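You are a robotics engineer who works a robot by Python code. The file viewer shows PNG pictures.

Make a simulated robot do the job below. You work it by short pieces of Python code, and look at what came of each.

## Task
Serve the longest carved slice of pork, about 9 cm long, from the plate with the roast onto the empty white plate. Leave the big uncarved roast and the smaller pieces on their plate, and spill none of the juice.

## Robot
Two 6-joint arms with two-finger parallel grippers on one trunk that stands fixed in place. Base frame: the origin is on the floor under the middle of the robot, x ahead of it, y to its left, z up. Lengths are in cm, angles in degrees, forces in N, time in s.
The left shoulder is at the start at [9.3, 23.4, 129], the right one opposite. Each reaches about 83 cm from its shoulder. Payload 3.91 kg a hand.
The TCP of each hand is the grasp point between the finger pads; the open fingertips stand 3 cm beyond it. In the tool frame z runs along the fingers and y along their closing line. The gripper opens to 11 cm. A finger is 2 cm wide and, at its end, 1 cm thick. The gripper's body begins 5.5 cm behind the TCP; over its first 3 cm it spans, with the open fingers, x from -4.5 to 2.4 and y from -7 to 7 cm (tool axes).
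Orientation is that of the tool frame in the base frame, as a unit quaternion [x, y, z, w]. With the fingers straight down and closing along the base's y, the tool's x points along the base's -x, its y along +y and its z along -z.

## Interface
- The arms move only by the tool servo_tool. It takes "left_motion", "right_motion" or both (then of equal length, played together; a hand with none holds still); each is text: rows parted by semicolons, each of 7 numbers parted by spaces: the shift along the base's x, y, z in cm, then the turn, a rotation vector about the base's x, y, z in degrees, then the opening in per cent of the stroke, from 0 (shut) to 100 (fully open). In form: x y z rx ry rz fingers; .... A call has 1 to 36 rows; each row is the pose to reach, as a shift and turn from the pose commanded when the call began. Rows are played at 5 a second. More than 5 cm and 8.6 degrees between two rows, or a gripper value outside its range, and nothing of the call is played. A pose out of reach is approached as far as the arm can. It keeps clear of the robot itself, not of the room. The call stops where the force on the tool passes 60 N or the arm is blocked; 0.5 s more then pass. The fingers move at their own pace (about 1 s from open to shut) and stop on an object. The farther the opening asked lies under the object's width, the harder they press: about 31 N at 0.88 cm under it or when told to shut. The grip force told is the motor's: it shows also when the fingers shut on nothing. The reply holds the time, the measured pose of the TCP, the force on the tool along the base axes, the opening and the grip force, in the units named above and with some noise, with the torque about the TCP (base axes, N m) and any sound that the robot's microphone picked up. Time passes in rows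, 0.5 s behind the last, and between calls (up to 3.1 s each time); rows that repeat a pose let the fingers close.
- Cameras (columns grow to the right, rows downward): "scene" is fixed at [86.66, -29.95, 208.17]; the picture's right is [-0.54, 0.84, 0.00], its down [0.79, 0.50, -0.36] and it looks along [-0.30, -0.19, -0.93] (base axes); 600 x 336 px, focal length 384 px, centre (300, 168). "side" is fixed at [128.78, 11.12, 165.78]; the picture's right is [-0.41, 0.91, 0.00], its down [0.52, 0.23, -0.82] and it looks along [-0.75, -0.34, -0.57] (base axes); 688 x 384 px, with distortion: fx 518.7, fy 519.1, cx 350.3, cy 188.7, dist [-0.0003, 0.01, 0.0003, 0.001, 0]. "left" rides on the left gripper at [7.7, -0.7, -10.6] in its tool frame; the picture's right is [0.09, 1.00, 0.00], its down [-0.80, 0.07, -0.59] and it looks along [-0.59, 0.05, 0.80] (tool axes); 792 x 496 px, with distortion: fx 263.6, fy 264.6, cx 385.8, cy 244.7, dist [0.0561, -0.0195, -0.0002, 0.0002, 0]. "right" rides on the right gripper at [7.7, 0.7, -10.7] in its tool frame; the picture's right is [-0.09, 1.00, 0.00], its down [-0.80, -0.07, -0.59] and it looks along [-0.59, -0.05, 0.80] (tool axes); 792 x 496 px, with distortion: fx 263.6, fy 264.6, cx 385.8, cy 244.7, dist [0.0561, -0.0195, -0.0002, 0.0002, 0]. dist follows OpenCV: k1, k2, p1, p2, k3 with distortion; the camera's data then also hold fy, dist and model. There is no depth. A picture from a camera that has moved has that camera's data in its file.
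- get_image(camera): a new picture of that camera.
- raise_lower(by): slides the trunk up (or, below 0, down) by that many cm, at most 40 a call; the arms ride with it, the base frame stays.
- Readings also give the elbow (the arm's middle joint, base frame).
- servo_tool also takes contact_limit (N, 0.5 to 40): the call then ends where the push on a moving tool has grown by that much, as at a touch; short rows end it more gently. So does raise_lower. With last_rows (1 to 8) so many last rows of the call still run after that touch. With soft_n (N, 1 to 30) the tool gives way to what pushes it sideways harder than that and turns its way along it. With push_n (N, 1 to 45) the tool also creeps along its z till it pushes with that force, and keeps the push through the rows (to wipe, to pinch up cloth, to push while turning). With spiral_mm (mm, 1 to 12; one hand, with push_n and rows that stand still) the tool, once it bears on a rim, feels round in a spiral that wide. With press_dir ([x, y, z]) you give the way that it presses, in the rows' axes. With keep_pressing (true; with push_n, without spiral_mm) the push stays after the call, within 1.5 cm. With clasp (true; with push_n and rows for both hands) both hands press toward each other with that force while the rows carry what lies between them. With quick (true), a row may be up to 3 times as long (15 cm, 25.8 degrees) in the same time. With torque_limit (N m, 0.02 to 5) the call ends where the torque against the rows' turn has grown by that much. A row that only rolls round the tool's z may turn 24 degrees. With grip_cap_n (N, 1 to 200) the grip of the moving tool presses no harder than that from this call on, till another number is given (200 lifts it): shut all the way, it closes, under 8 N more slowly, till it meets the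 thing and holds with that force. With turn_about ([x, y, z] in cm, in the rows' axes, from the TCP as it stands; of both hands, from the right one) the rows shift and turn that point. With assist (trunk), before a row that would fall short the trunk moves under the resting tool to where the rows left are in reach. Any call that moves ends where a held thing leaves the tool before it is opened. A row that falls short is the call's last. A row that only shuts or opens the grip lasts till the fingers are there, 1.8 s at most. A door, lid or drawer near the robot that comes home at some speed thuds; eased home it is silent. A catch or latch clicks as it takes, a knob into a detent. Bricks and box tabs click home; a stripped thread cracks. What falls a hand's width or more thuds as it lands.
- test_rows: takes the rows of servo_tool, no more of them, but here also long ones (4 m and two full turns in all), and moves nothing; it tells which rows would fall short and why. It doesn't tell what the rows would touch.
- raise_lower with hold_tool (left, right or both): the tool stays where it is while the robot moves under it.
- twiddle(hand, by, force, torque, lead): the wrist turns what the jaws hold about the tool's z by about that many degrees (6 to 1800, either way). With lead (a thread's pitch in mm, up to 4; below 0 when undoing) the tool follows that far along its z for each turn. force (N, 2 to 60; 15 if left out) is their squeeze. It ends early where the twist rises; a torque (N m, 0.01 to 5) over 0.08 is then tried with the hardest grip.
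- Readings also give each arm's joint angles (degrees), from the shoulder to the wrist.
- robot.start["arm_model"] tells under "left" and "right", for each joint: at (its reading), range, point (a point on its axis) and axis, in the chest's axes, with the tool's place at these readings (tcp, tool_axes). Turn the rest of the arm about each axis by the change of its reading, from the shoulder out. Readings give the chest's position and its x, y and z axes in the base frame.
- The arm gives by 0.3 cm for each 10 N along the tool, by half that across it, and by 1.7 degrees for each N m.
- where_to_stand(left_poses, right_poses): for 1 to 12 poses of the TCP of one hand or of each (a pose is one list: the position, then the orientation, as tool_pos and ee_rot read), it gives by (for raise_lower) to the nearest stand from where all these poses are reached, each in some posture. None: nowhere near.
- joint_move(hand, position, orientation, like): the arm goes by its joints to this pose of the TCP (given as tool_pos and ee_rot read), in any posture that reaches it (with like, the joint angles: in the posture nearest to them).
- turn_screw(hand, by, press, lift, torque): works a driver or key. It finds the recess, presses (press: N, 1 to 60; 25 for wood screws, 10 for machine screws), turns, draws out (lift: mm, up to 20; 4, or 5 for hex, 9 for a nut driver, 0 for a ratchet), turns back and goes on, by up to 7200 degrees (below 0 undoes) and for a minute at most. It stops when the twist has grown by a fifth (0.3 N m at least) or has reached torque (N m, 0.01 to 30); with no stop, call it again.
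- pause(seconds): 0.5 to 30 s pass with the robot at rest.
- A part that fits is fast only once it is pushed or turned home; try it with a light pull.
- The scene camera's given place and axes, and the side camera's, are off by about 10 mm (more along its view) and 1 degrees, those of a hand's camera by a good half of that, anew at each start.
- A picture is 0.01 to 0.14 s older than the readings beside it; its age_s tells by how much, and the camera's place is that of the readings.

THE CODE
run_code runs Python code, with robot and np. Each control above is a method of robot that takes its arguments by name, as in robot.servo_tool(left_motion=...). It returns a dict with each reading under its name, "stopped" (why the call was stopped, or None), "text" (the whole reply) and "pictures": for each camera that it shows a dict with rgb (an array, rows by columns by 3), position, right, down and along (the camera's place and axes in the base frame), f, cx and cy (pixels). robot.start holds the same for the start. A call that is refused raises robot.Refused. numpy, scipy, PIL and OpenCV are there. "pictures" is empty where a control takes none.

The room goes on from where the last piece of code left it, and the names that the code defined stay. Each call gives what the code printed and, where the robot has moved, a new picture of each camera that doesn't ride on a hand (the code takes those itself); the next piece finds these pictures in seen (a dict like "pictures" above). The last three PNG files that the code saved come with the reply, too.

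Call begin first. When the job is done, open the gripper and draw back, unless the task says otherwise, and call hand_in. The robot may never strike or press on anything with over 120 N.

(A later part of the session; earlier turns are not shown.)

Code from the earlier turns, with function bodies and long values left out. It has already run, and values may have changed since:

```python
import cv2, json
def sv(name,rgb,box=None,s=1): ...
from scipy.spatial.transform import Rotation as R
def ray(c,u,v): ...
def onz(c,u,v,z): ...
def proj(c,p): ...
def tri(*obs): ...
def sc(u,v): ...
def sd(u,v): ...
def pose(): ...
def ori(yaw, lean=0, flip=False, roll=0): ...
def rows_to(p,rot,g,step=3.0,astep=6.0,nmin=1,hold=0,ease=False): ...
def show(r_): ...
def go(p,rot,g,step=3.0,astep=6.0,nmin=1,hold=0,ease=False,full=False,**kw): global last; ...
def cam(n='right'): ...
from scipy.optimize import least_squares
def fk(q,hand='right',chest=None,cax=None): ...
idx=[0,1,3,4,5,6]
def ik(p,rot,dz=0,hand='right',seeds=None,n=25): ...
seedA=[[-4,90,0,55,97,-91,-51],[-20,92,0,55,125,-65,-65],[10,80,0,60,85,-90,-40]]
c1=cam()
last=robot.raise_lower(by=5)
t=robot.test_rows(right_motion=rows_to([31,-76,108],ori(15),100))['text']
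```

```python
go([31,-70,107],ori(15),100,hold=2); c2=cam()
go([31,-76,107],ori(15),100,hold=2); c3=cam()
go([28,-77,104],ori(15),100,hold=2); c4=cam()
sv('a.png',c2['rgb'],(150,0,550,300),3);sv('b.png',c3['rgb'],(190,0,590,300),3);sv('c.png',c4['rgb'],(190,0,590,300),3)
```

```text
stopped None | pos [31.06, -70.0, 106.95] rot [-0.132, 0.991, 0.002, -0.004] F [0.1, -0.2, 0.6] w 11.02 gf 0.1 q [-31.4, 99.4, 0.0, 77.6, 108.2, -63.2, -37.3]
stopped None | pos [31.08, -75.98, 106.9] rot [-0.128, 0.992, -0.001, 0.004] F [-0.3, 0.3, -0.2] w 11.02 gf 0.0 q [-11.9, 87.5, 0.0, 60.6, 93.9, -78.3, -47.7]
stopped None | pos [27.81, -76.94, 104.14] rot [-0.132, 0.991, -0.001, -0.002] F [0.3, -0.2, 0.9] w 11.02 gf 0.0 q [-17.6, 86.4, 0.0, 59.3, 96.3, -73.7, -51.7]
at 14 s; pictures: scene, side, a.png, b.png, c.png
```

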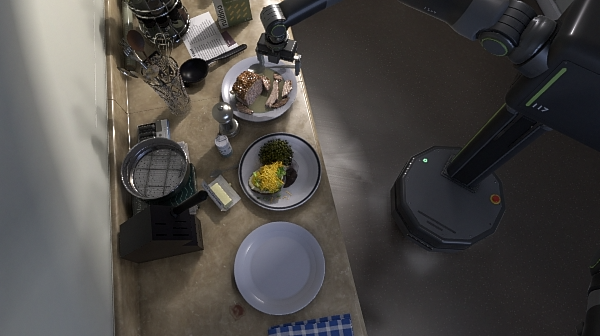

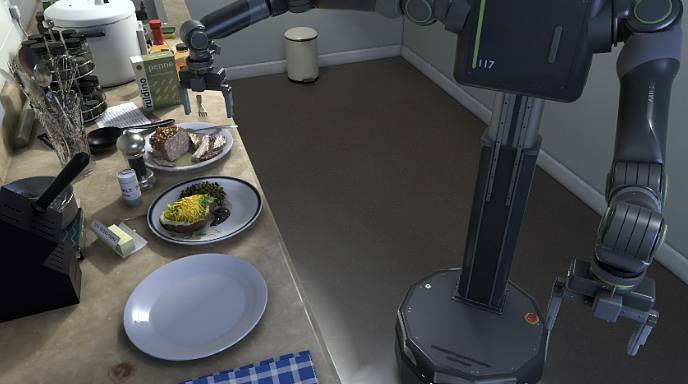

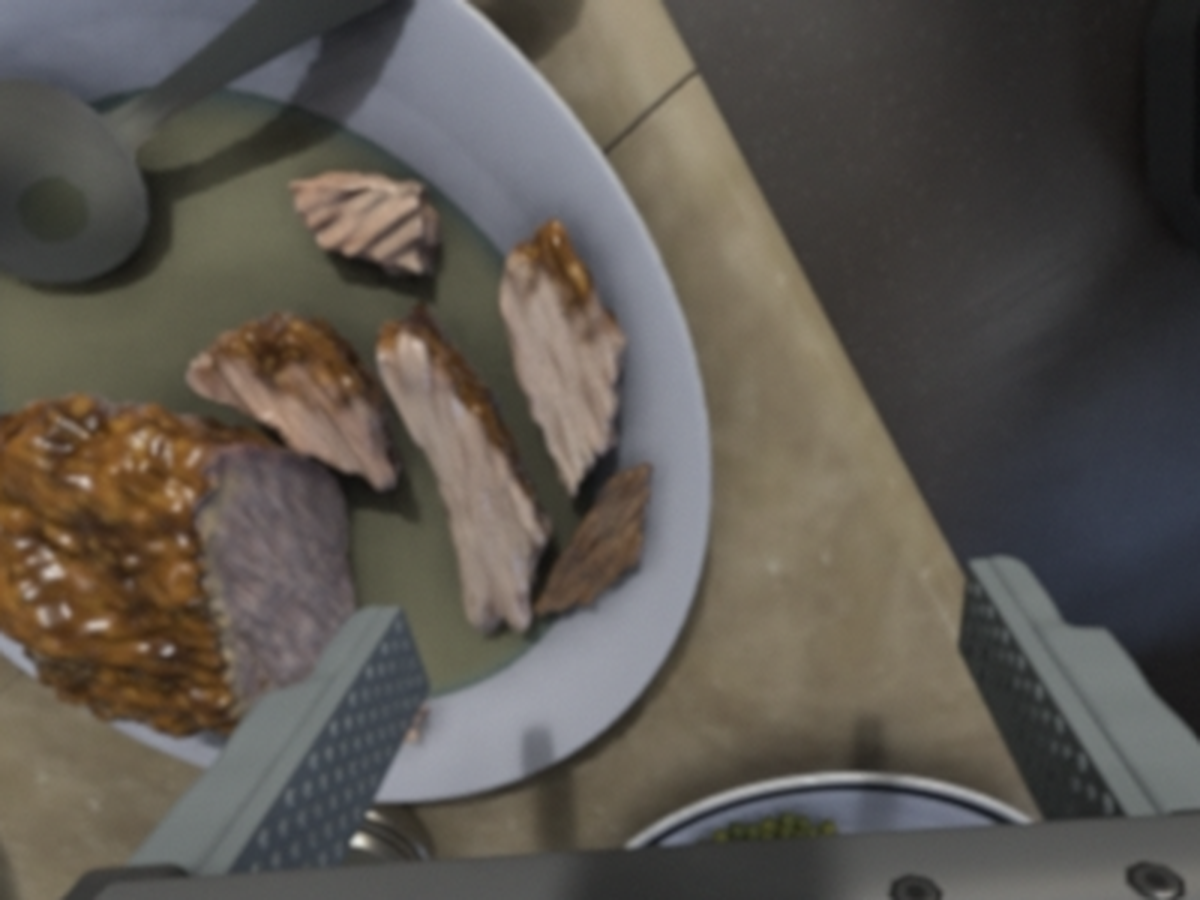

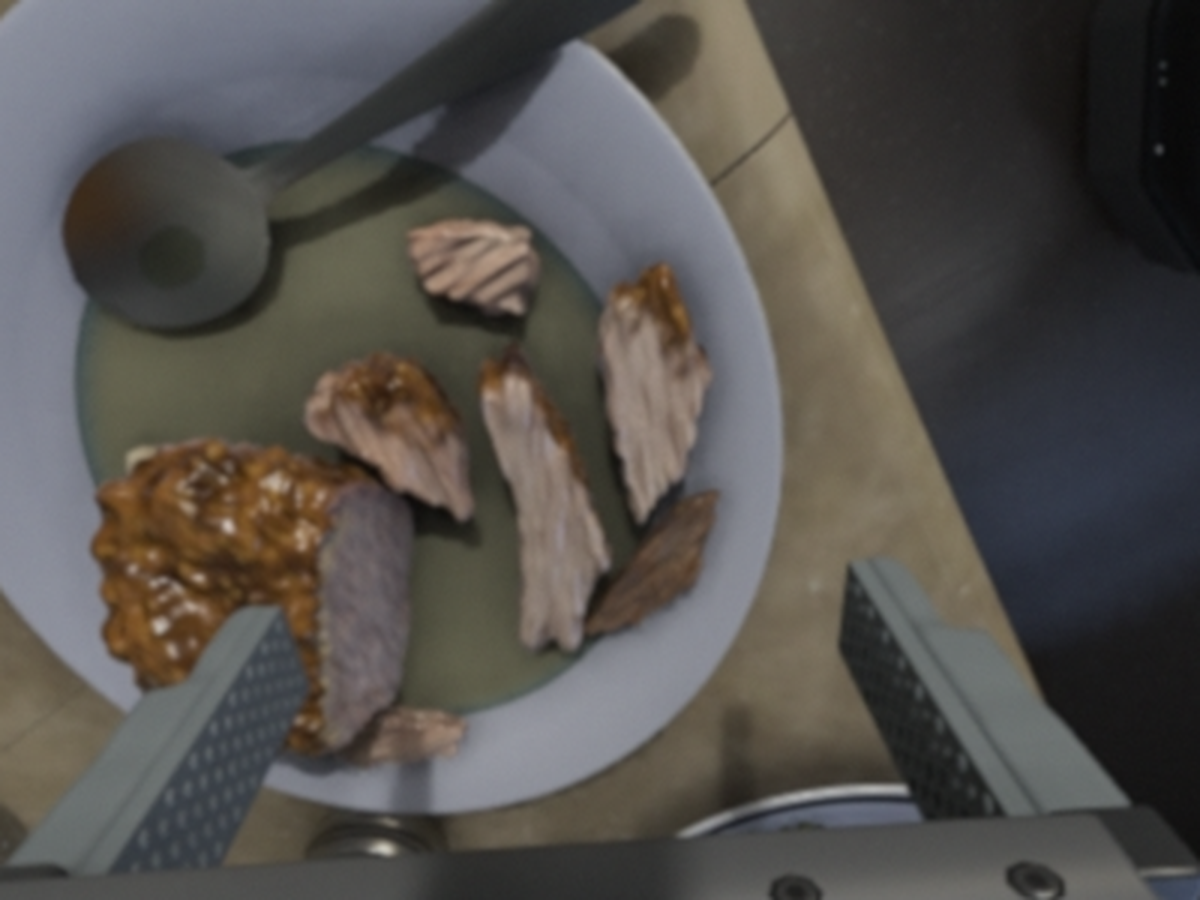

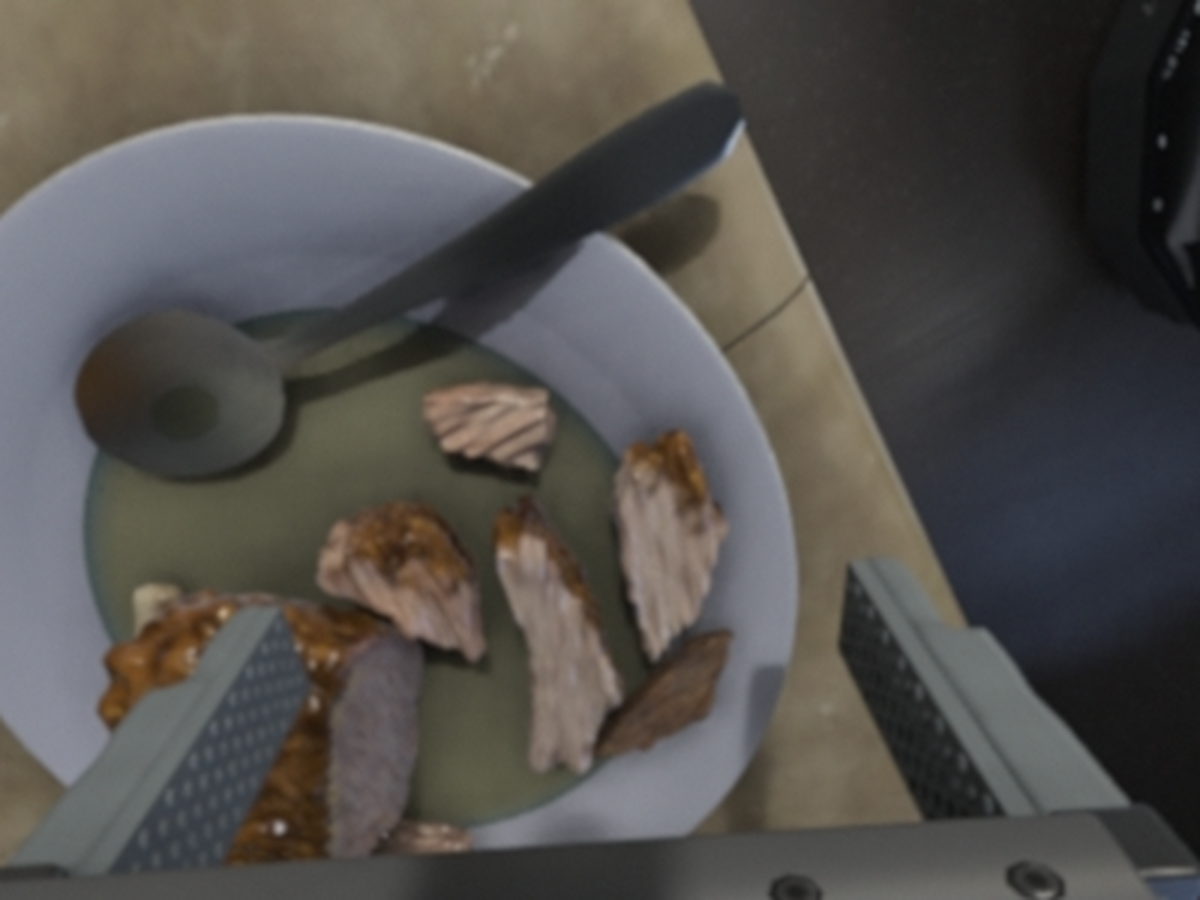

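```python
def A(u,v): return (c2,150+(u+.5)/3-.5,(v+.5)/3-.5)
def B(u,v): return (c3,190+(u+.5)/3-.5,(v+.5)/3-.5)
def C(u,v): return (c4,190+(u+.5)/3-.5,(v+.5)/3-.5)
p,ro=pose()
for y in (-5.51,5.51):
    for x in (1,-1):
        q=proj(c4,p+ro.apply([x,y,3])); print(x,y,((q-[190,0]+.5)*3-.5).round(0))
pts={'long tipA':[A(420,305),B(516,345),C(528,497)],
'long endL':[A(484,630),B(533,648),C(541,771)],
'long endR':[A(522,630),B(572,649),C(582,771)],
'long bulge':[A(549,530),B(610,562),C(622,695)],
'long topleft':[A(378,355),B(481,392),C(496,548)],
'left tip':[A(385,489),B(463,521),C(476,660)],
'right tip':[A(573,494),B(641,523),C(654,660)],
'right top':[A(555,220),B(663,264),C(678,430)],
'dark tip':[A(650,465),B(718,491),C(731,631)],
'dark tip2':[A(536,612),B(587,630),C(598,754)],
'small':[A(291,183),B(409,233),C(424,398)],
'seam':[A(697,70),B(790,113),C(808,277)],
'seam2':[A(607,152),B(714,184),C(726,349)],
'spoon pool':[A(54,209),B(172,256),C(185,412)],
}
for k,v in pts.items(): print(k,tri(*v))
```

```text
1 -5.51 [308. 625.]
-1 -5.51 [337. 710.]
1 5.51 [888. 578.]
-1 5.51 [874. 670.]
long tipA (array([ 28.36, -78.71,  91.98]), [0.08, 0.1, 0.11])
long endL (array([ 38.48, -76.92,  91.89]), [0.04, 0.07, 0.09])
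long endR (array([ 38.07, -75.49,  92.16]), [0.03, 0.07, 0.05])
long bulge (array([ 34.14, -74.76,  92.64]), [0.21, 0.13, 0.11])
long topleft (array([ 29.45, -79.45,  93.47]), [0.02, 0.06, 0.05])
left tip (array([ 33.45, -79.7 ,  93.05]), [0.1, 0.07, 0.06])
right tip (array([ 32.71, -74.03,  92.62]), [0.09, 0.08, 0.06])
right top (array([ 25.61, -74.98,  92.65]), [0.08, 0.1, 0.09])
dark tip (array([ 31.47, -71.74,  92.19]), [0.05, 0.06, 0.06])
dark tip2 (array([ 37.3 , -75.05,  92.02]), [0.01, 0.05, 0.03])
small (array([ 26.15, -81.82,  92.11]), [0.09, 0.08, 0.1])
seam (array([ 21.93, -71.89,  89.1 ]), [0.12, 0.07, 0.07])
seam2 (array([ 23.86, -73.9 ,  90.82]), [0.09, 0.15, 0.11])
spoon pool (array([ 28.02, -88.49,  91.22]), [0.06, 0.07, 0.09])
at 14 s; pictures: none, as the robot has not moved
```

```python
views=[]
def snap():
    global last
    last=robot.pause(seconds=0.5)
    c=cam(); p,ro=pose(); c['tp']=p; c['tr']=ro; views.append(c); return c
snap()
for tp,rr in (([30,-77,105],ori(-20)),([30,-76,105],ori(50)),([33,-72,106],ori(20,0,roll=-18)),([33,-80,106],ori(15,5,roll=14)),([32,-77,104],ori(17,24))):
    rows=rows_to(tp,rr,100)
    t=robot.test_rows(right_motion=rows)['text']
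    if 'every row' not in t: print(tp,t); continue
    go(tp,rr,100,hold=1); snap()
print(len(views))
im=np.vstack([np.hstack([v['rgb'][:330,100:700] for v in views[i:i+2]]) for i in range(0,len(views)-1,2)])
sv('a.png',im,None,1.3)
```

```text
stopped None | pos [30.07, -76.87, 104.91] rot [0.176, 0.984, 0.002, -0.001] F [0.8, -0.1, 0.3] w 11.02 gf 0.1 q [-9.0, 83.9, 0.0, 56.6, 90.0, -79.4, -15.8]
stopped None | pos [30.08, -76.05, 104.99] rot [-0.424, 0.906, 0.001, 0.003] F [0.1, -0.1, 0.3] w 11.02 gf 0.0 q [-12.6, 85.5, 0.0, 60.0, 92.9, -77.0, -84.1]
stopped None | pos [33.01, -72.11, 105.93] rot [-0.174, 0.972, -0.154, 0.028] F [-0.4, -0.5, -0.3] w 11.02 gf 0.1 q [-38.5, 103.2, 0.0, 85.7, 89.1, -44.9, -22.7]
[33, -80, 106] right hand would fall short: row 6 (row 6: the arm is stretched; short by 0.9 cm and 4.0 degrees; no clear posture reaches the last pose from here; it does with the tool turned by [-29.0, -8.0, -2.0] degrees about the base axes; with assist the robot looks for a place from which the rows are in reach)
stopped None | pos [31.92, -76.92, 103.98] rot [-0.143, 0.969, 0.03, 0.202] F [-0.4, 0.3, 0.3] w 11.02 gf 0.0 q [-18.7, 84.4, 0.0, 53.1, 120.5, -62.4, -69.4]
5
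at 26 s; pictures: scene, side, a.png
```

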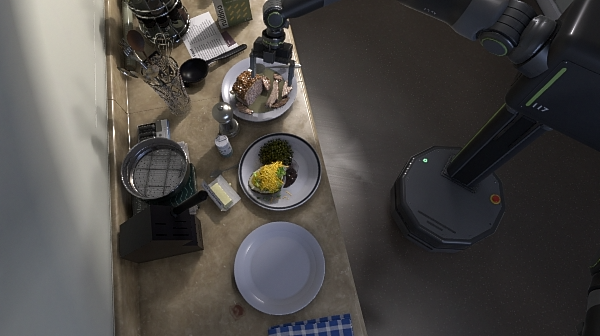

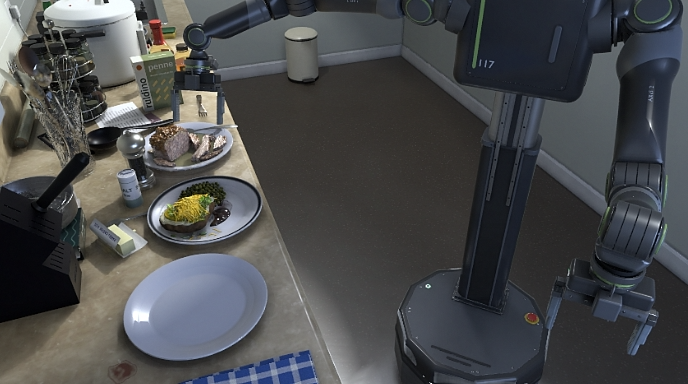

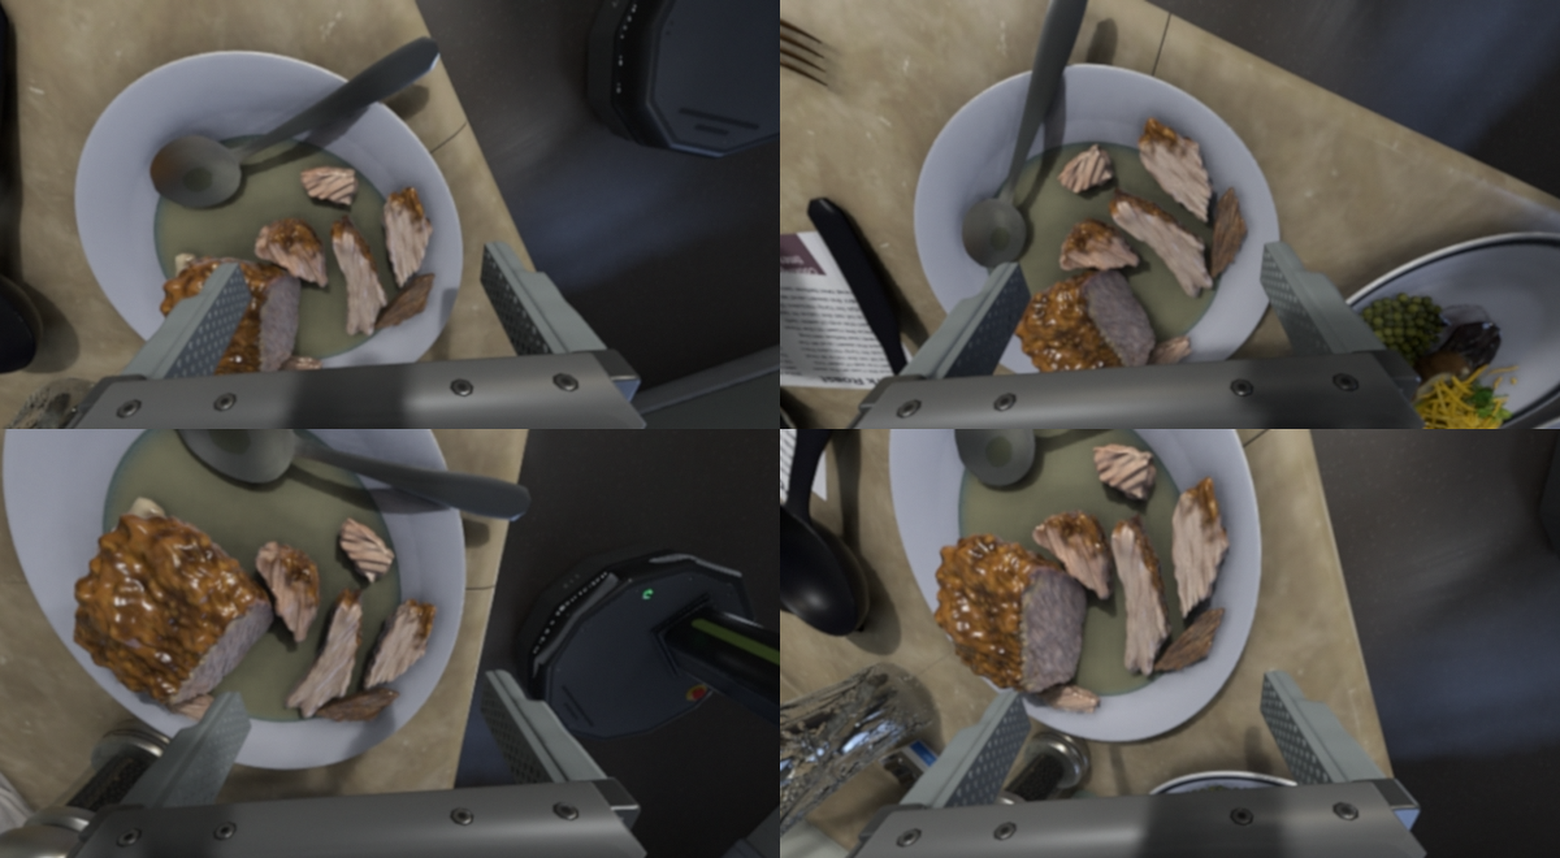

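```python
allv=[c1,c2,c3,c4]+views
mask=np.full((496,792),255,np.uint8)
cv2.fillPoly(mask,[np.array([[0,496],[120,360],[170,285],[225,230],[268,195],[290,195],[300,230],[280,280],[485,265],[462,215],[466,180],[495,180],[530,205],[585,262],[605,300],[700,440],[700,496]])],0)
sift=cv2.SIFT_create(contrastThreshold=0.012)
F=[]
for v in allv:
    g=cv2.cvtColor(np.asarray(v['rgb']).astype(np.uint8),cv2.COLOR_RGB2GRAY)
    g=cv2.resize(g,None,fx=2,fy=2,interpolation=cv2.INTER_CUBIC)
    k,d=sift.detectAndCompute(g,cv2.resize(mask,None,fx=2,fy=2,interpolation=cv2.INTER_NEAREST))
    F.append((np.array([(np.array(x.pt)-0.25+.5)/2-.5 for x in k]),d))
bf=cv2.BFMatcher()
def nrm(c,uv):
    K=np.array([[c['f'],0,c['cx']],[0,c['fy'],c['cy']],[0,0,1]])
    x=cv2.undistortPoints(np.array(uv,float).reshape(-1,1,2),K,np.array(c['dist']))[:,0]
    return np.c_[x,np.ones(len(x))]
def Mx(c): return np.array([c['right'],c['down'],c['along']]).T
pairs=[]
for i in range(len(allv)):
    for j in range(i+1,len(allv)):
        ms=[m for m,n in bf.knnMatch(F[i][1],F[j][1],k=2) if m.distance<0.72*n.distance]
        a=[];b=[]
        for m in ms:
            p_,e=tri((allv[i],*F[i][0][m.queryIdx]),(allv[j],*F[j][0][m.trainIdx]))
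            if e[0]<0.6 and 86<p_[2]<108: a.append(F[i][0][m.queryIdx]);b.append(F[j][0][m.trainIdx])
        if len(a)>3: pairs.append((i,j,nrm(allv[i],a),nrm(allv[j],b)))
print([(i,j,len(a)) for i,j,a,b in pairs])
cl=views[-1]
ft=np.array([[1,-5.51,3],[-1,-5.51,3],[1,5.51,3],[-1,5.51,3]])
ftw=cl['tp']+cl['tr'].apply(ft); ftc=(ftw-cl['position'])@Mx(cl)
fto=nrm(cl,[[190+(u+.5)/3-.5,(v+.5)/3-.5] for u,v in [(280,607),(308,685),(848,565),(838,645)]])
def res(x,wf=1):
    dR=R.from_rotvec(x[3:6],degrees=True).as_matrix();out=[]
    Ms=[];Os=[]
    for k,v in enumerate(allv):
        e=x[6+6*k:12+6*k]
        Ms.append(R.from_rotvec(e[3:],degrees=True).as_matrix()@Mx(v)@dR);Os.append(v['position']+Mx(v)@x[:3]+e[:3])
    for i,j,a,b in pairs:
        da=a@Ms[i].T;db=b@Ms[j].T;t=Os[j]-Os[i]
        na=np.cross(t,db);nb=np.cross(t,da)
        e=(da*na).sum(1)/np.sqrt(((na@Ms[i])[:,:2]**2).sum(1)+((nb@Ms[j])[:,:2]**2).sum(1))
        out.append(e*264/0.5)
    q=(ftc-x[:3])@dR
    out.append(((q[:,:2]/q[:,2:]-fto[:,:2])*264/1.5*wf).ravel())
    out.append(x[:3]/0.6);out.append(x[3:6]/0.6)
    out.append((x[6:].reshape(-1,6)/np.array([.05,.05,.05,.15,.15,.15])).ravel())
    return np.concatenate(out)
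for wf in (0,1):
    s=least_squares(res,np.zeros(6+6*len(allv)),loss='soft_l1',args=(wf,))
    print(wf,s.x[:6].round(2),s.cost,np.median(np.abs(s.fun)))
    q=(ftc-s.x[:3])@R.from_rotvec(s.x[3:6],degrees=True).as_matrix(); print(((q[:,:2]/q[:,2:]-fto[:,:2])*264).round(1).tolist())
HE=s.x.copy()
sv('a.png',views[-1]['rgb'],(190,60,590,360),3)
```

```text
[(0, 1, 8), (0, 5, 4), (0, 7, 13), (1, 2, 130), (1, 3, 60), (1, 4, 54), (1, 5, 175), (1, 6, 56), (1, 7, 378), (1, 8, 43), (2, 3, 249), (2, 4, 257), (2, 5, 155), (2, 6, 149), (2, 7, 103), (2, 8, 59), (3, 4, 435), (3, 5, 87), (3, 6, 85), (3, 7, 42), (3, 8, 75), (4, 5, 91), (4, 6, 86), (4, 7, 49), (4, 8, 86), (5, 6, 49), (5, 7, 172), (5, 8, 32), (6, 7, 22), (6, 8, 58), (7, 8, 31)]
0 [ 0.51  0.38 -0.64 -0.31  0.3  -0.23] 1279.0993925879102 0.3066961898673256
[[1.2, -2.4], [1.7, -0.3], [-2.2, -2.7], [-2.4, 0.6]]
1 [ 0.49  0.3  -0.46 -0.31  0.29 -0.25] 1282.1682415363068 0.3093585621348298
[[0.4, -1.6], [1.1, 0.7], [-0.8, -1.9], [-1.2, 1.7]]
at 26 s; pictures: a.png
```

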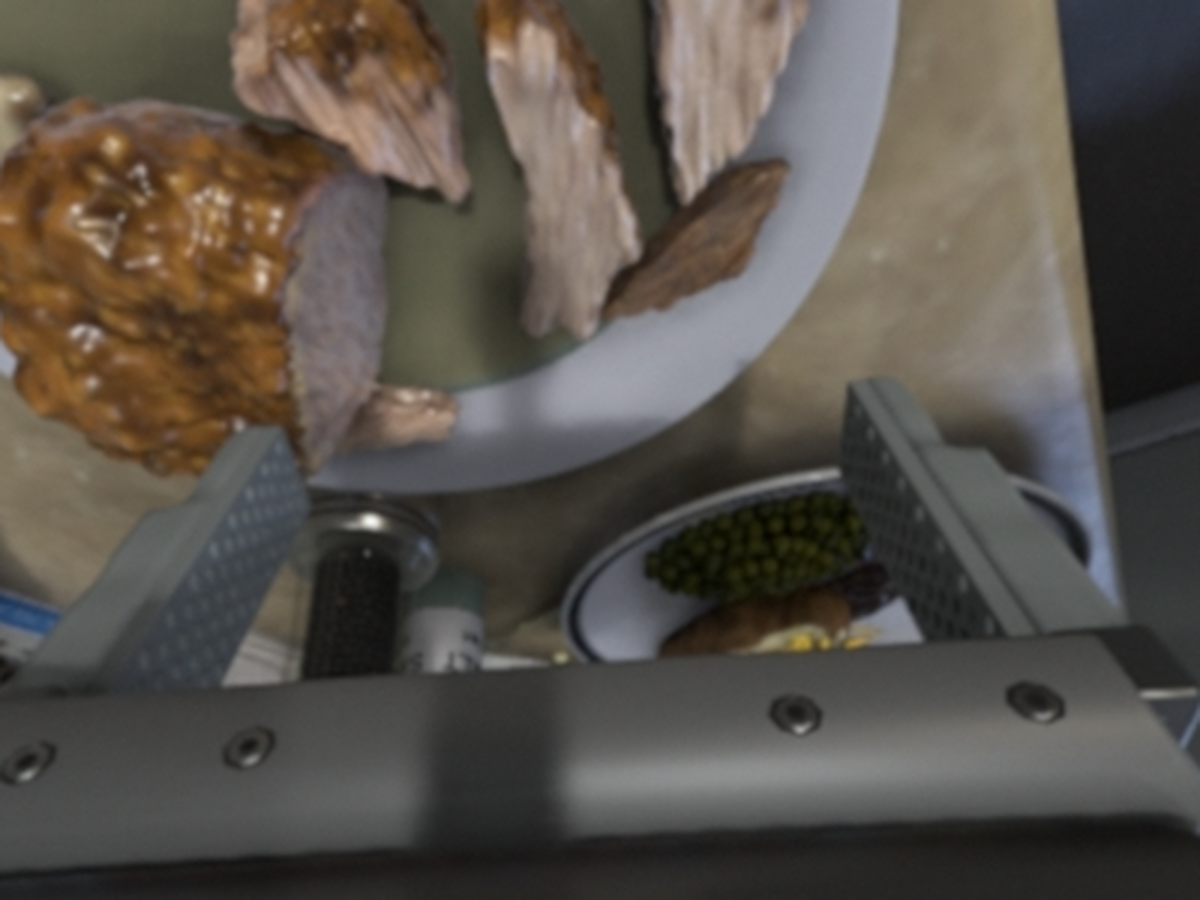

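```python
def corr(v,k=None):
    dR=R.from_rotvec(HE[3:6],degrees=True).as_matrix(); M=Mx(v)@dR; o=v['position']+Mx(v)@HE[:3]
    if k is not None:
        e=HE[6+6*k:12+6*k]; M=R.from_rotvec(e[3:],degrees=True).as_matrix()@M; o=o+e[:3]
    w=dict(v); w['position']=o; w['right'],w['down'],w['along']=M.T; return w
cv=[corr(v,k) for k,v in enumerate(allv)]
def projN(c,Pw):
    q=(Pw-c['position'])@Mx(c); x=q[...,0]/q[...,2];y=q[...,1]/q[...,2]
    k1,k2,p1,p2,k3=c['dist']; r2=x*x+y*y; f=1+k1*r2+k2*r2*r2
    return (c['cx']+c['f']*(x*f+2*p1*x*y+p2*(r2+2*x*x))).astype(np.float32),(c['cy']+c['fy']*(y*f+p1*(r2+2*y*y)+2*p2*x*y)).astype(np.float32)
xs=np.arange(22,42,0.05);ys=np.arange(-88,-68,0.05)
X,Y=np.meshgrid(xs,ys,indexing='ij')
zs=np.arange(90,99,0.1);cost=[];cols=[]
use=cv[1:]
for z in zs:
    Pw=np.dstack([X,Y,np.full_like(X,z)]);ims=[];ws=[];raw=[]
    for c in use:
        u,v=projN(c,Pw); im=cv2.remap(np.asarray(c['rgb']).astype(np.float32),u,v,cv2.INTER_CUBIC)
        w=cv2.remap(mask,u,v,cv2.INTER_NEAREST).astype(np.float32)/255
        raw.append(im); l=np.log(np.clip(im,0,255)+15); ims.append(l-cv2.GaussianBlur(l,(0,0),10));ws.append(w)
    ims=np.array(ims);ws=np.array(ws)[...,None];m=(ims*ws).sum(0)/(ws.sum(0)+1e-6)
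    e=(np.abs(ims-m)*ws).sum((0,3))/(ws.sum(0)[...,0]+1e-6)
    cost.append(cv2.GaussianBlur(e,(0,0),4));cols.append((np.array(raw)*ws).sum(0)/(ws.sum(0)+1e-6))
cost=np.array(cost);bi=cost.argmin(0);H=zs[bi];O=np.take_along_axis(np.array(cols),bi[None,...,None],0)[0]
def grid(im):
    im=cv2.resize(np.clip(im,0,255).astype(np.uint8),None,fx=2.5,fy=2.5,interpolation=cv2.INTER_CUBIC).copy()
    for x in range(22,42,2):
        cv2.line(im,(0,(x-22)*50),(999,(x-22)*50),(255,255,255),1);cv2.putText(im,str(x),(2,(x-22)*50+14),0,0.5,(255,255,0),1)
    for y in range(-88,-68,2):
        cv2.line(im,((y+88)*50,0),((y+88)*50,999),(255,255,255),1);cv2.putText(im,str(y),((y+88)*50+2,990),0,0.5,(255,255,0),1)
    return im
sv('a.png',grid(O*1.3)); sv('b.png',grid(cv2.applyColorMap(np.clip((H-90)/5*255,0,255).astype(np.uint8),cv2.COLORMAP_TURBO)[...,::-1]))
np.set_printoptions(linewidth=200)
print('y   ',ys[140:300:8].round(1))
for i in range(120,340,16): print(round(xs[i],1),H[i,140:300:8].round(1))
def rec(o): 
    k=[i for i,v in enumerate(allv) if v is o[0]][0]; return (cv[k],o[1],o[2])
for k,v in pts.items(): print(k,tri(*[rec(o) for o in v]))
```

```text
y    [-81.  -80.6 -80.2 -79.8 -79.4 -79.  -78.6 -78.2 -77.8 -77.4 -77.  -76.6 -76.2 -75.8 -75.4 -75.  -74.6 -74.2 -73.8 -73.4]
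28.0 [93.8 94.2 94.9 95.3 95.9 92.5 92.5 92.5 92.3 92.1 92.2 93.8 93.7 93.9 94.3 94.4 94.3 94.1 94.1 94.1]
28.8 [92.1 92.2 92.4 92.7 94.2 94.  94.6 94.9 94.9 91.4 92.5 93.6 93.6 94.  94.2 94.2 94.4 94.1 94.  94. ]
29.6 [90.2 91.1 92.1 92.9 93.8 94.8 95.  95.  95.  95.  94.5 92.1 93.2 93.8 93.9 94.1 94.2 94.3 94.  94. ]
30.4 [94.8 94.6 94.6 94.5 94.4 94.7 94.8 94.8 94.8 94.8 94.6 94.5 94.4 93.  93.5 93.9 94.  94.1 94.  94. ]
31.2 [94.9 94.8 94.5 94.4 94.1 94.  94.4 94.7 94.7 94.6 94.6 94.5 94.4 94.3 93.1 93.3 98.9 93.9 93.9 93.8]
32.0 [94.9 94.6 94.6 94.5 94.4 93.9 93.5 94.  94.4 94.4 94.5 94.4 94.4 94.4 94.3 94.2 93.4 93.7 93.8 93.8]
32.8 [97.6 98.5 98.9 98.2 98.4 98.9 92.7 93.4 94.  94.3 94.3 94.3 94.3 94.2 94.2 94.1 94.1 93.1 94.8 95.7]
33.6 [96.2 97.  97.2 97.2 98.8 98.9 96.7 93.  93.6 94.  94.1 94.2 94.2 94.2 94.  94.1 94.  93.9 92.9 93.6]
34.4 [94.7 96.9 97.2 97.4 98.  95.3 95.8 92.6 93.4 93.8 94.  94.  94.1 93.8 93.7 93.8 93.7 93.8 93.6 93.6]
35.2 [92.8 92.8 93.1 93.6 93.7 93.7 93.5 93.2 93.4 93.6 93.9 93.9 93.9 93.7 93.7 93.5 93.3 93.3 93.4 93.3]
36.0 [93.  92.5 91.7 91.7 92.2 92.3 92.7 92.7 93.2 93.4 93.7 93.7 93.8 93.8 93.7 93.5 93.4 93.3 93.2 92.9]
36.8 [92.9 92.5 90.8 91.2 91.4 91.3 92.7 93.8 93.5 93.3 93.6 93.6 93.7 93.6 93.6 93.4 98.9 98.9 97.3 97.1]
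37.6 [93.2 92.1 90.3 90.3 90.6 91.3 91.7 93.2 93.2 93.2 93.4 93.5 93.5 98.1 98.9 98.9 97.3 97.  96.7 96.5]
38.4 [92.5 91.4 90.  90.3 91.8 91.6 91.1 93.3 93.5 93.1 93.3 93.6 93.4 97.5 97.2 97.  96.7 96.4 96.1 94.7]
long tipA (array([ 28.26, -78.09,  93.01]), [0.01, 0.04, 0.04])
long endL (array([ 38.17, -76.27,  92.98]), [0.02, 0.03, 0.01])
long endR (array([ 37.76, -74.87,  93.25]), [0.05, 0.01, 0.05])
long bulge (array([ 33.91, -74.17,  93.68]), [0.14, 0.09, 0.05])
long topleft (array([ 29.33, -78.8 ,  94.48]), [0.05, 0.03, 0.03])
left tip (array([ 33.26, -79.03,  94.07]), [0.03, 0.04, 0.02])
right tip (array([ 32.49, -73.46,  93.66]), [0.02, 0.03, 0.01])
right top (array([ 25.54, -74.44,  93.66]), [0.01, 0.03, 0.03])
dark tip (array([ 31.26, -71.23,  93.24]), [0.02, 0.02, 0.01])
dark tip2 (array([ 37.  , -74.44,  93.11]), [0.07, 0.02, 0.06])
small (array([ 26.11, -81.14,  93.13]), [0.02, 0.01, 0.03])
seam (array([ 21.93, -71.44,  90.18]), [0.05, 0.03, 0.03])
seam2 (array([ 23.83, -73.4 ,  91.88]), [0.15, 0.13, 0.08])
spoon pool (array([ 27.99, -87.66,  92.27]), [0.01, 0.02, 0.02])
at 26 s; pictures: a.png, b.png
```

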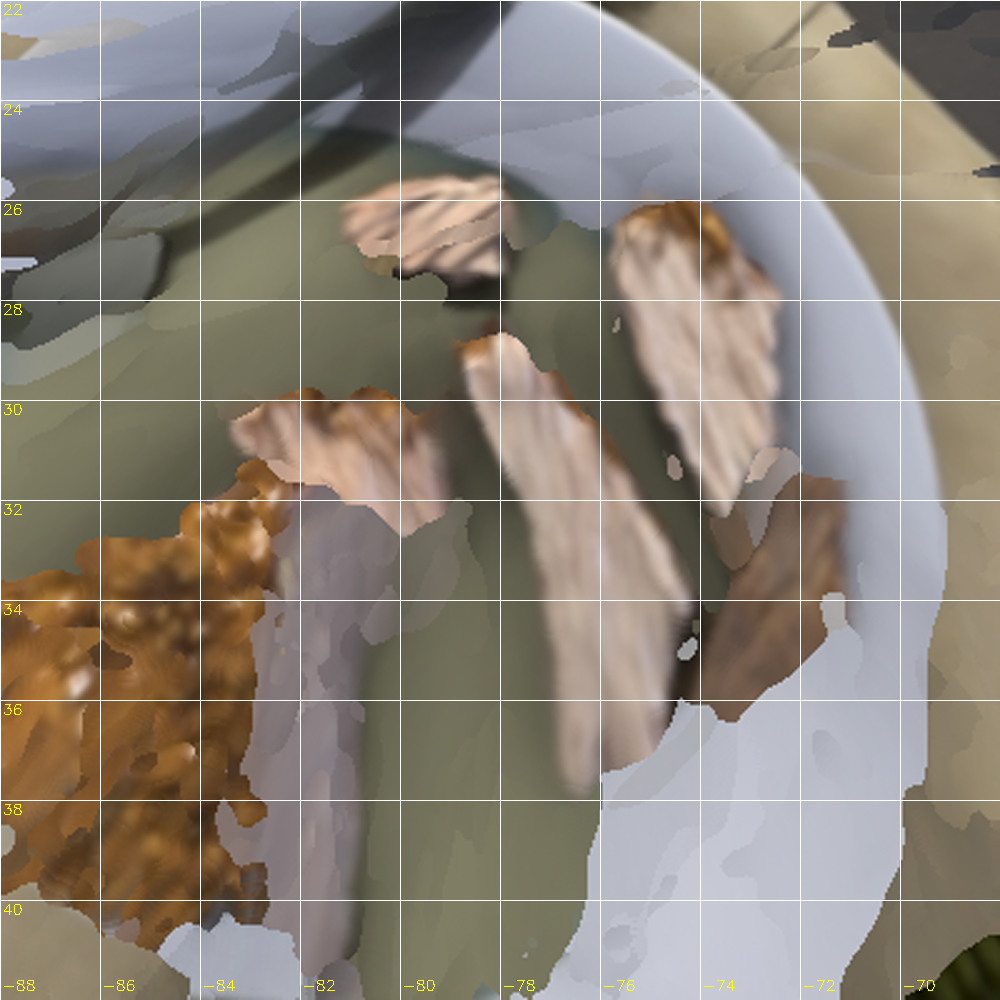

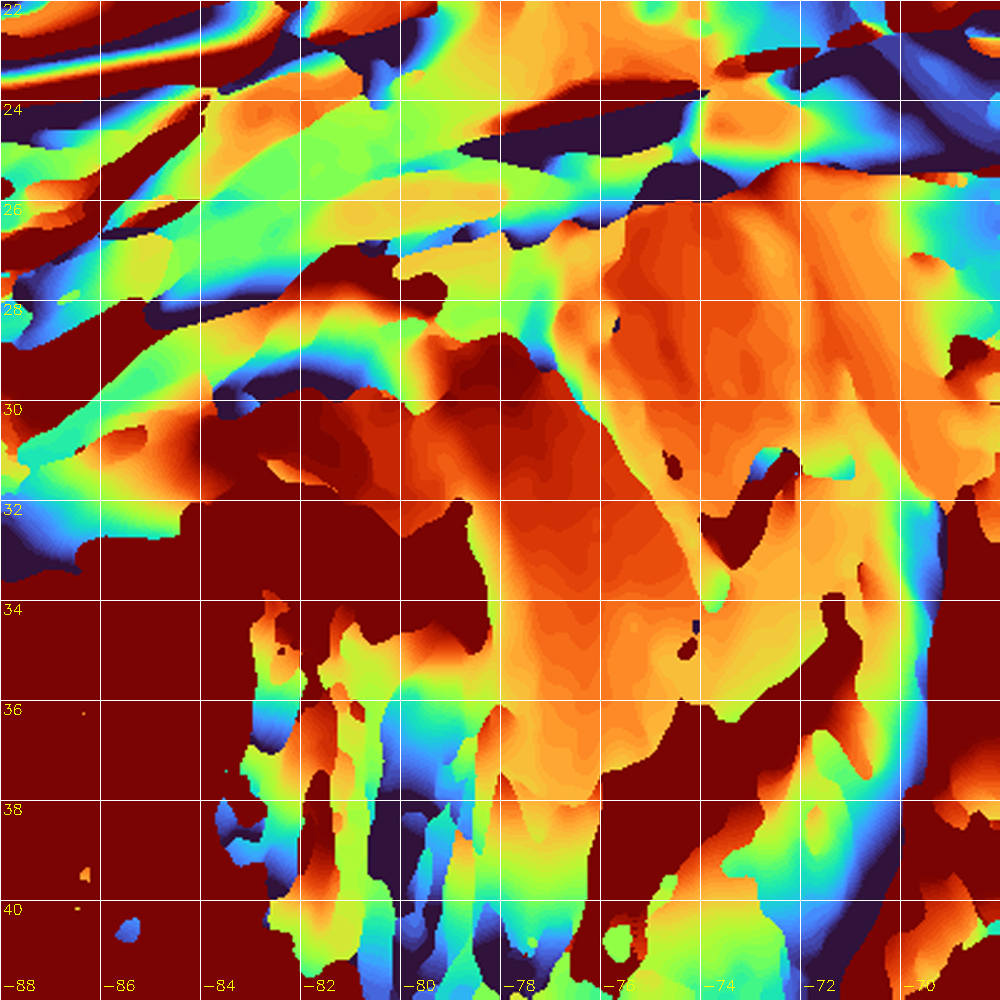

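```python
def tgo(p,rot,g,**kw):
    rk={k:v for k,v in kw.items() if k in('step','astep','nmin','hold','ease')}
    t=robot.test_rows(right_motion=rows_to(p,rot,g,**rk))['text']
    if 'every row' not in t:
        print('NOT',p,t); raise RuntimeError('reach')
    return go(p,rot,g,**kw)
tgo([42,-68,106],ori(10,25),100)
tgo([58,-52,108],ori(-5,25),100)
last=robot.raise_lower(by=-13,hold_tool='right'); show(last)
e1=corr(snap())
for x in (72,74,76,78,79,80):
    print(x,robot.test_rows(right_motion=rows_to([x,-42+(79.5-x)*.25,95.5],ori(-14,25),100))['text'])
sv('a.png',e1['rgb'],None,1.5)
```

```text
stopped None | pos [41.96, -67.97, 106.02] rot [-0.083, 0.973, 0.019, 0.214] F [-0.1, 0.4, -0.6] w 11.02 gf 0.1 q [-11.0, 83.9, 0.0, 74.9, 100.8, -56.5, -33.3]
stopped None | pos [58.2, -51.87, 107.96] rot [0.04, 0.975, -0.008, 0.217] F [-0.1, 1.1, -0.1] w 11.02 gf 0.1 q [25.1, 53.5, 0.0, 85.1, 50.3, -86.1, 6.5]
stopped None | pos [58.19, -51.89, 107.99] rot [0.04, 0.975, -0.008, 0.217] F [0.0, -0.1, -1.2] w 11.02 gf 0.1 q [37.3, 61.2, 0.0, 87.0, 57.6, -99.6, 10.1]
72 every row is in reach
74 every row is in reach
76 every row is in reach
78 every row is in reach
79 every row is in reach
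80 right hand would fall short: row 9 (row 9: the arm is stretched; short by 1.4 cm and 0.0 degrees; no clear posture reaches the last pose from here; it does with the tool turned by [-7.0, -29.0, 0.0] degrees about the base axes; with assist the robot looks for a place from which the rows are in reach)
at 34 s; pictures: scene, side, a.png
```

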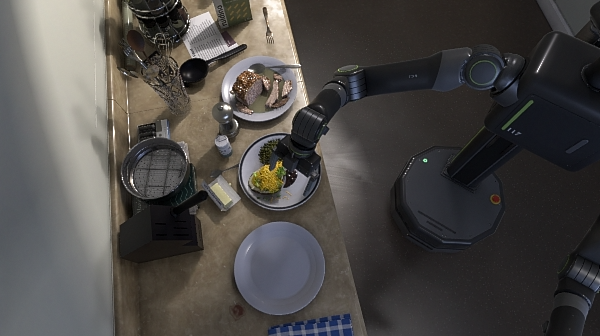

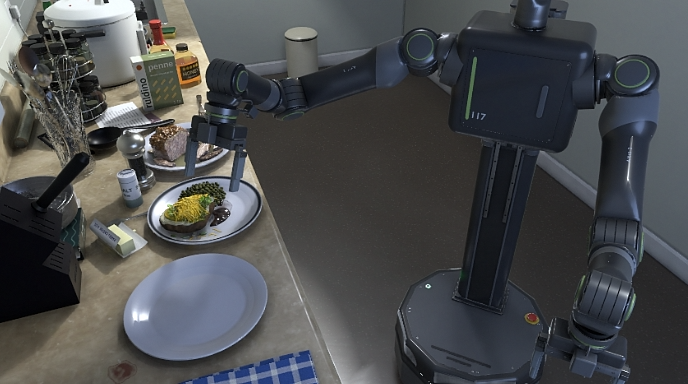

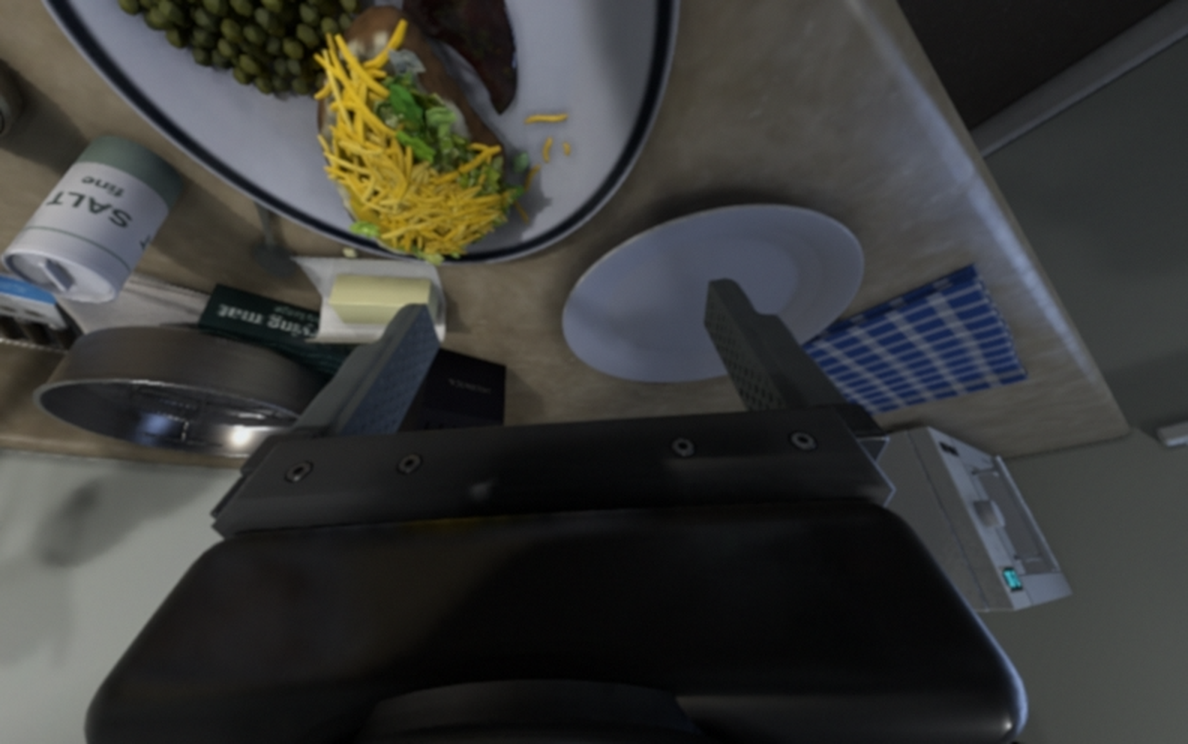

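```python
tgo([70,-41,106],ori(-12,18),100); e2=corr(snap())
tgo([76,-41,102],ori(-14,22),100); e3=corr(snap())
sv('a.png',e2['rgb'],None,1.5); sv('b.png',e3['rgb'],None,1.5)
```

```text
stopped None | pos [69.91, -41.16, 106.02] rot [0.1, 0.983, -0.018, 0.155] F [0.6, 0.3, 0.6] w 11.02 gf 0.1 q [59.0, 34.0, 0.0, 63.4, 25.4, -106.8, 9.2]
stopped None | pos [75.99, -41.11, 101.9] rot [0.119, 0.975, -0.022, 0.189] F [-0.7, -0.4, 0.1] w 11.02 gf 0.1 q [64.6, 29.6, 0.0, 43.3, 19.2, -88.7, 6.8]
at 38 s; pictures: scene, side, a.png, b.png
```

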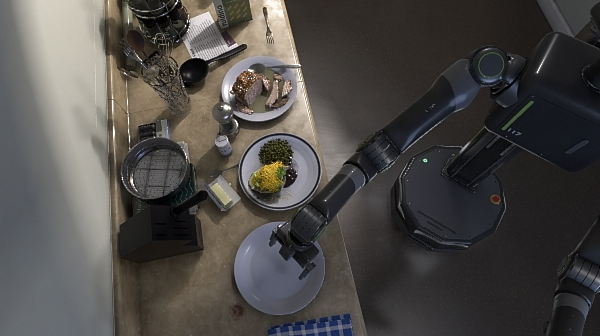

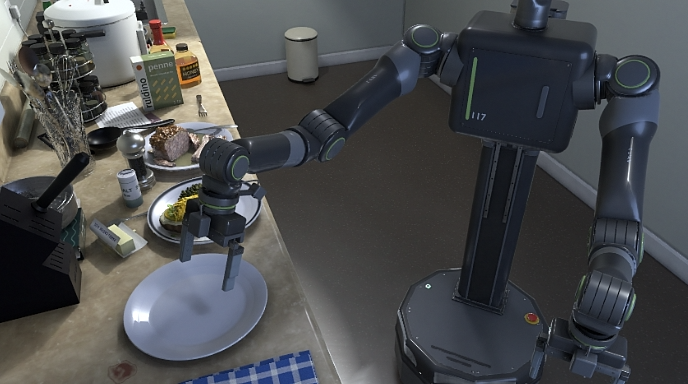

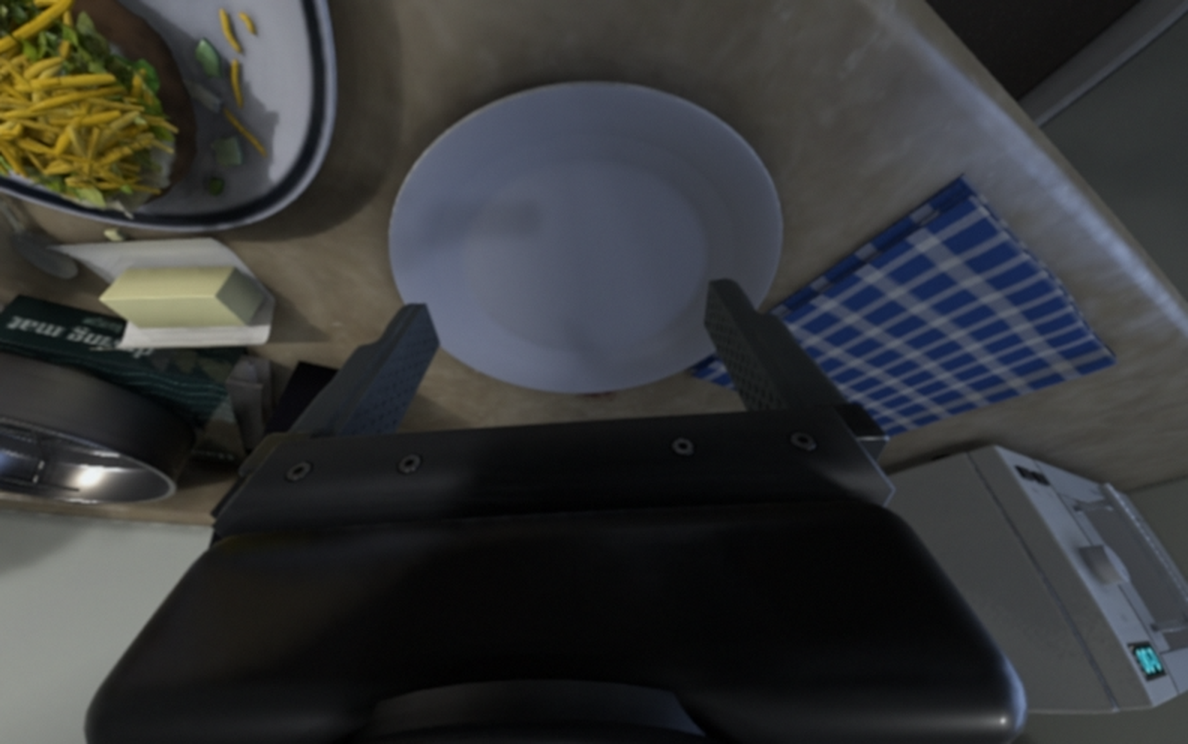

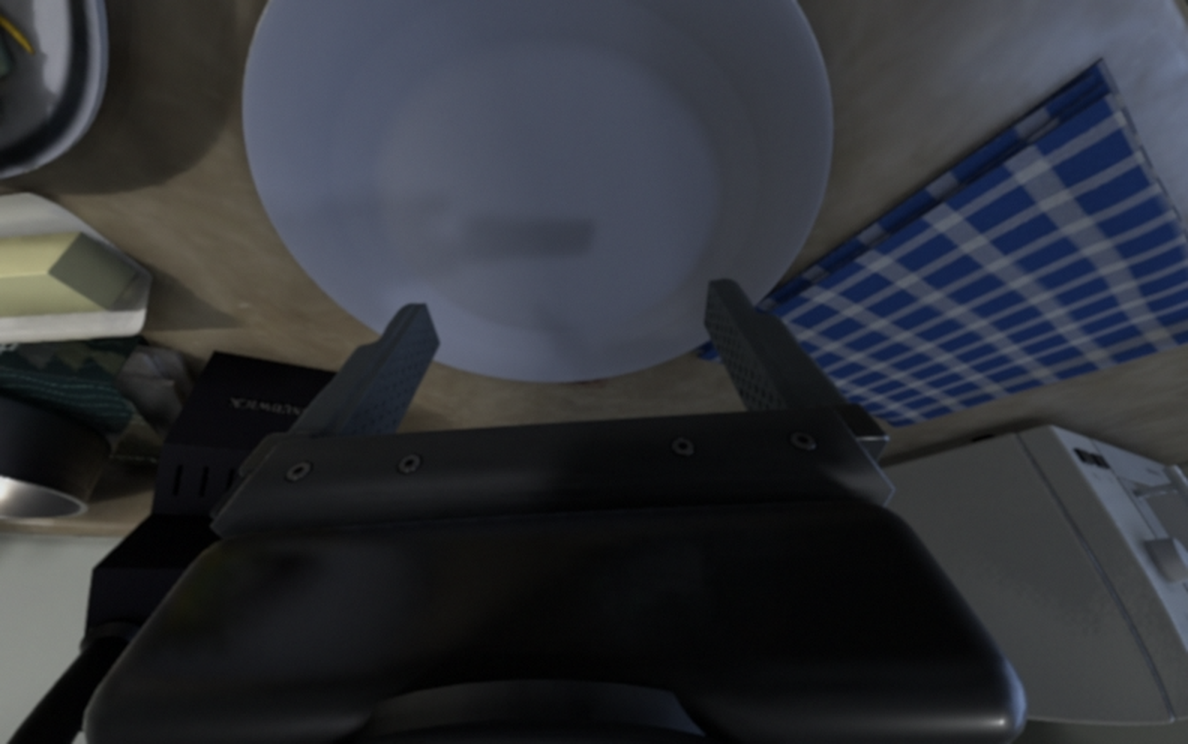

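```python
rim=[(e2,[(389,235),(440,135),(590,81),(730,125),(783,225),(590,393),(480,372),(670,376)]),(e3,[(243,100),(268,0),(833,125),(800,5),(560,382),(300,270),(800,250)]),(e1,[(563,320),(760,204),(864,265),(660,382),(620,245)])]
def f(x,rim=rim):
    return [np.linalg.norm(onz(c,u/1.5,v/1.5,x[2])[:2]-x[:2])-x[3] for c,L in rim for u,v in L]
s=least_squares(f,[79,-42,93,13]);print(s.x.round(2),np.abs(s.fun).max())
well=[(e2,[(468,250),(590,160),(707,245),(590,335)]),(e3,[(378,180),(550,42),(718,185),(550,330)])]
s2=least_squares(f,[79,-42,92,8],args=(well,));print(s2.x.round(2),np.abs(s2.fun).max())
print('butter corner',tri((e2,268/1.5,343/1.5),(e3,143/1.5,335/1.5),(e1,445/1.5,340/1.5)))
print('towel corner',tri((e2,962/1.5,177/1.5),(e3,1101/1.5,59/1.5),(e1,974/1.5,265/1.5)))
tgo([58,-52,108],ori(-5,25),100)
last=robot.raise_lower(by=13,hold_tool='right'); show(last)
tgo([42,-68,106],ori(10,25),100)
YAW,LEAN=27,22
G=ori(YAW,LEAN)
tgo([31,-76.7,103],G,28,hold=4)
g1=corr(snap()); sv('a.png',g1['rgb'],(230,20,530,320),3.5)
```

```text
[ 79.41 -42.77  93.52  13.11] 0.20863141036374344
[ 75.84 -41.57  95.29   6.8 ] 0.9736093849257825
butter corner (array([ 75.75, -66.41,  94.75]), [0.13, 0.15, 0.05])
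towel corner (array([ 78.88, -19.39,  91.47]), [0.04, 0.13, 0.09])
stopped None | pos [57.97, -51.91, 107.9] rot [0.045, 0.975, -0.011, 0.217] F [0.4, -0.1, 0.4] w 11.02 gf 0.0 q [36.9, 61.5, 0.0, 87.7, 57.7, -99.7, 10.9]
stopped None | pos [57.97, -52.03, 107.95] rot [0.044, 0.975, -0.01, 0.217] F [0.1, -0.2, -0.4] w 11.02 gf 0.1 q [24.7, 53.8, 0.0, 85.9, 50.3, -86.4, 7.5]
stopped None | pos [42.02, -68.14, 106.03] rot [-0.084, 0.973, 0.02, 0.216] F [0.8, -0.1, 0.4] w 11.02 gf 0.1 q [-11.0, 84.1, 0.0, 74.5, 101.7, -56.4, -34.1]
stopped None | pos [30.92, -76.63, 102.93] rot [-0.23, 0.954, 0.043, 0.186] F [-0.3, 0.1, -1.2] w 3.07 gf 0.0 q [-15.6, 82.5, 0.0, 50.0, 117.4, -68.3, -80.1]
at 48 s; pictures: scene, side, a.png
```

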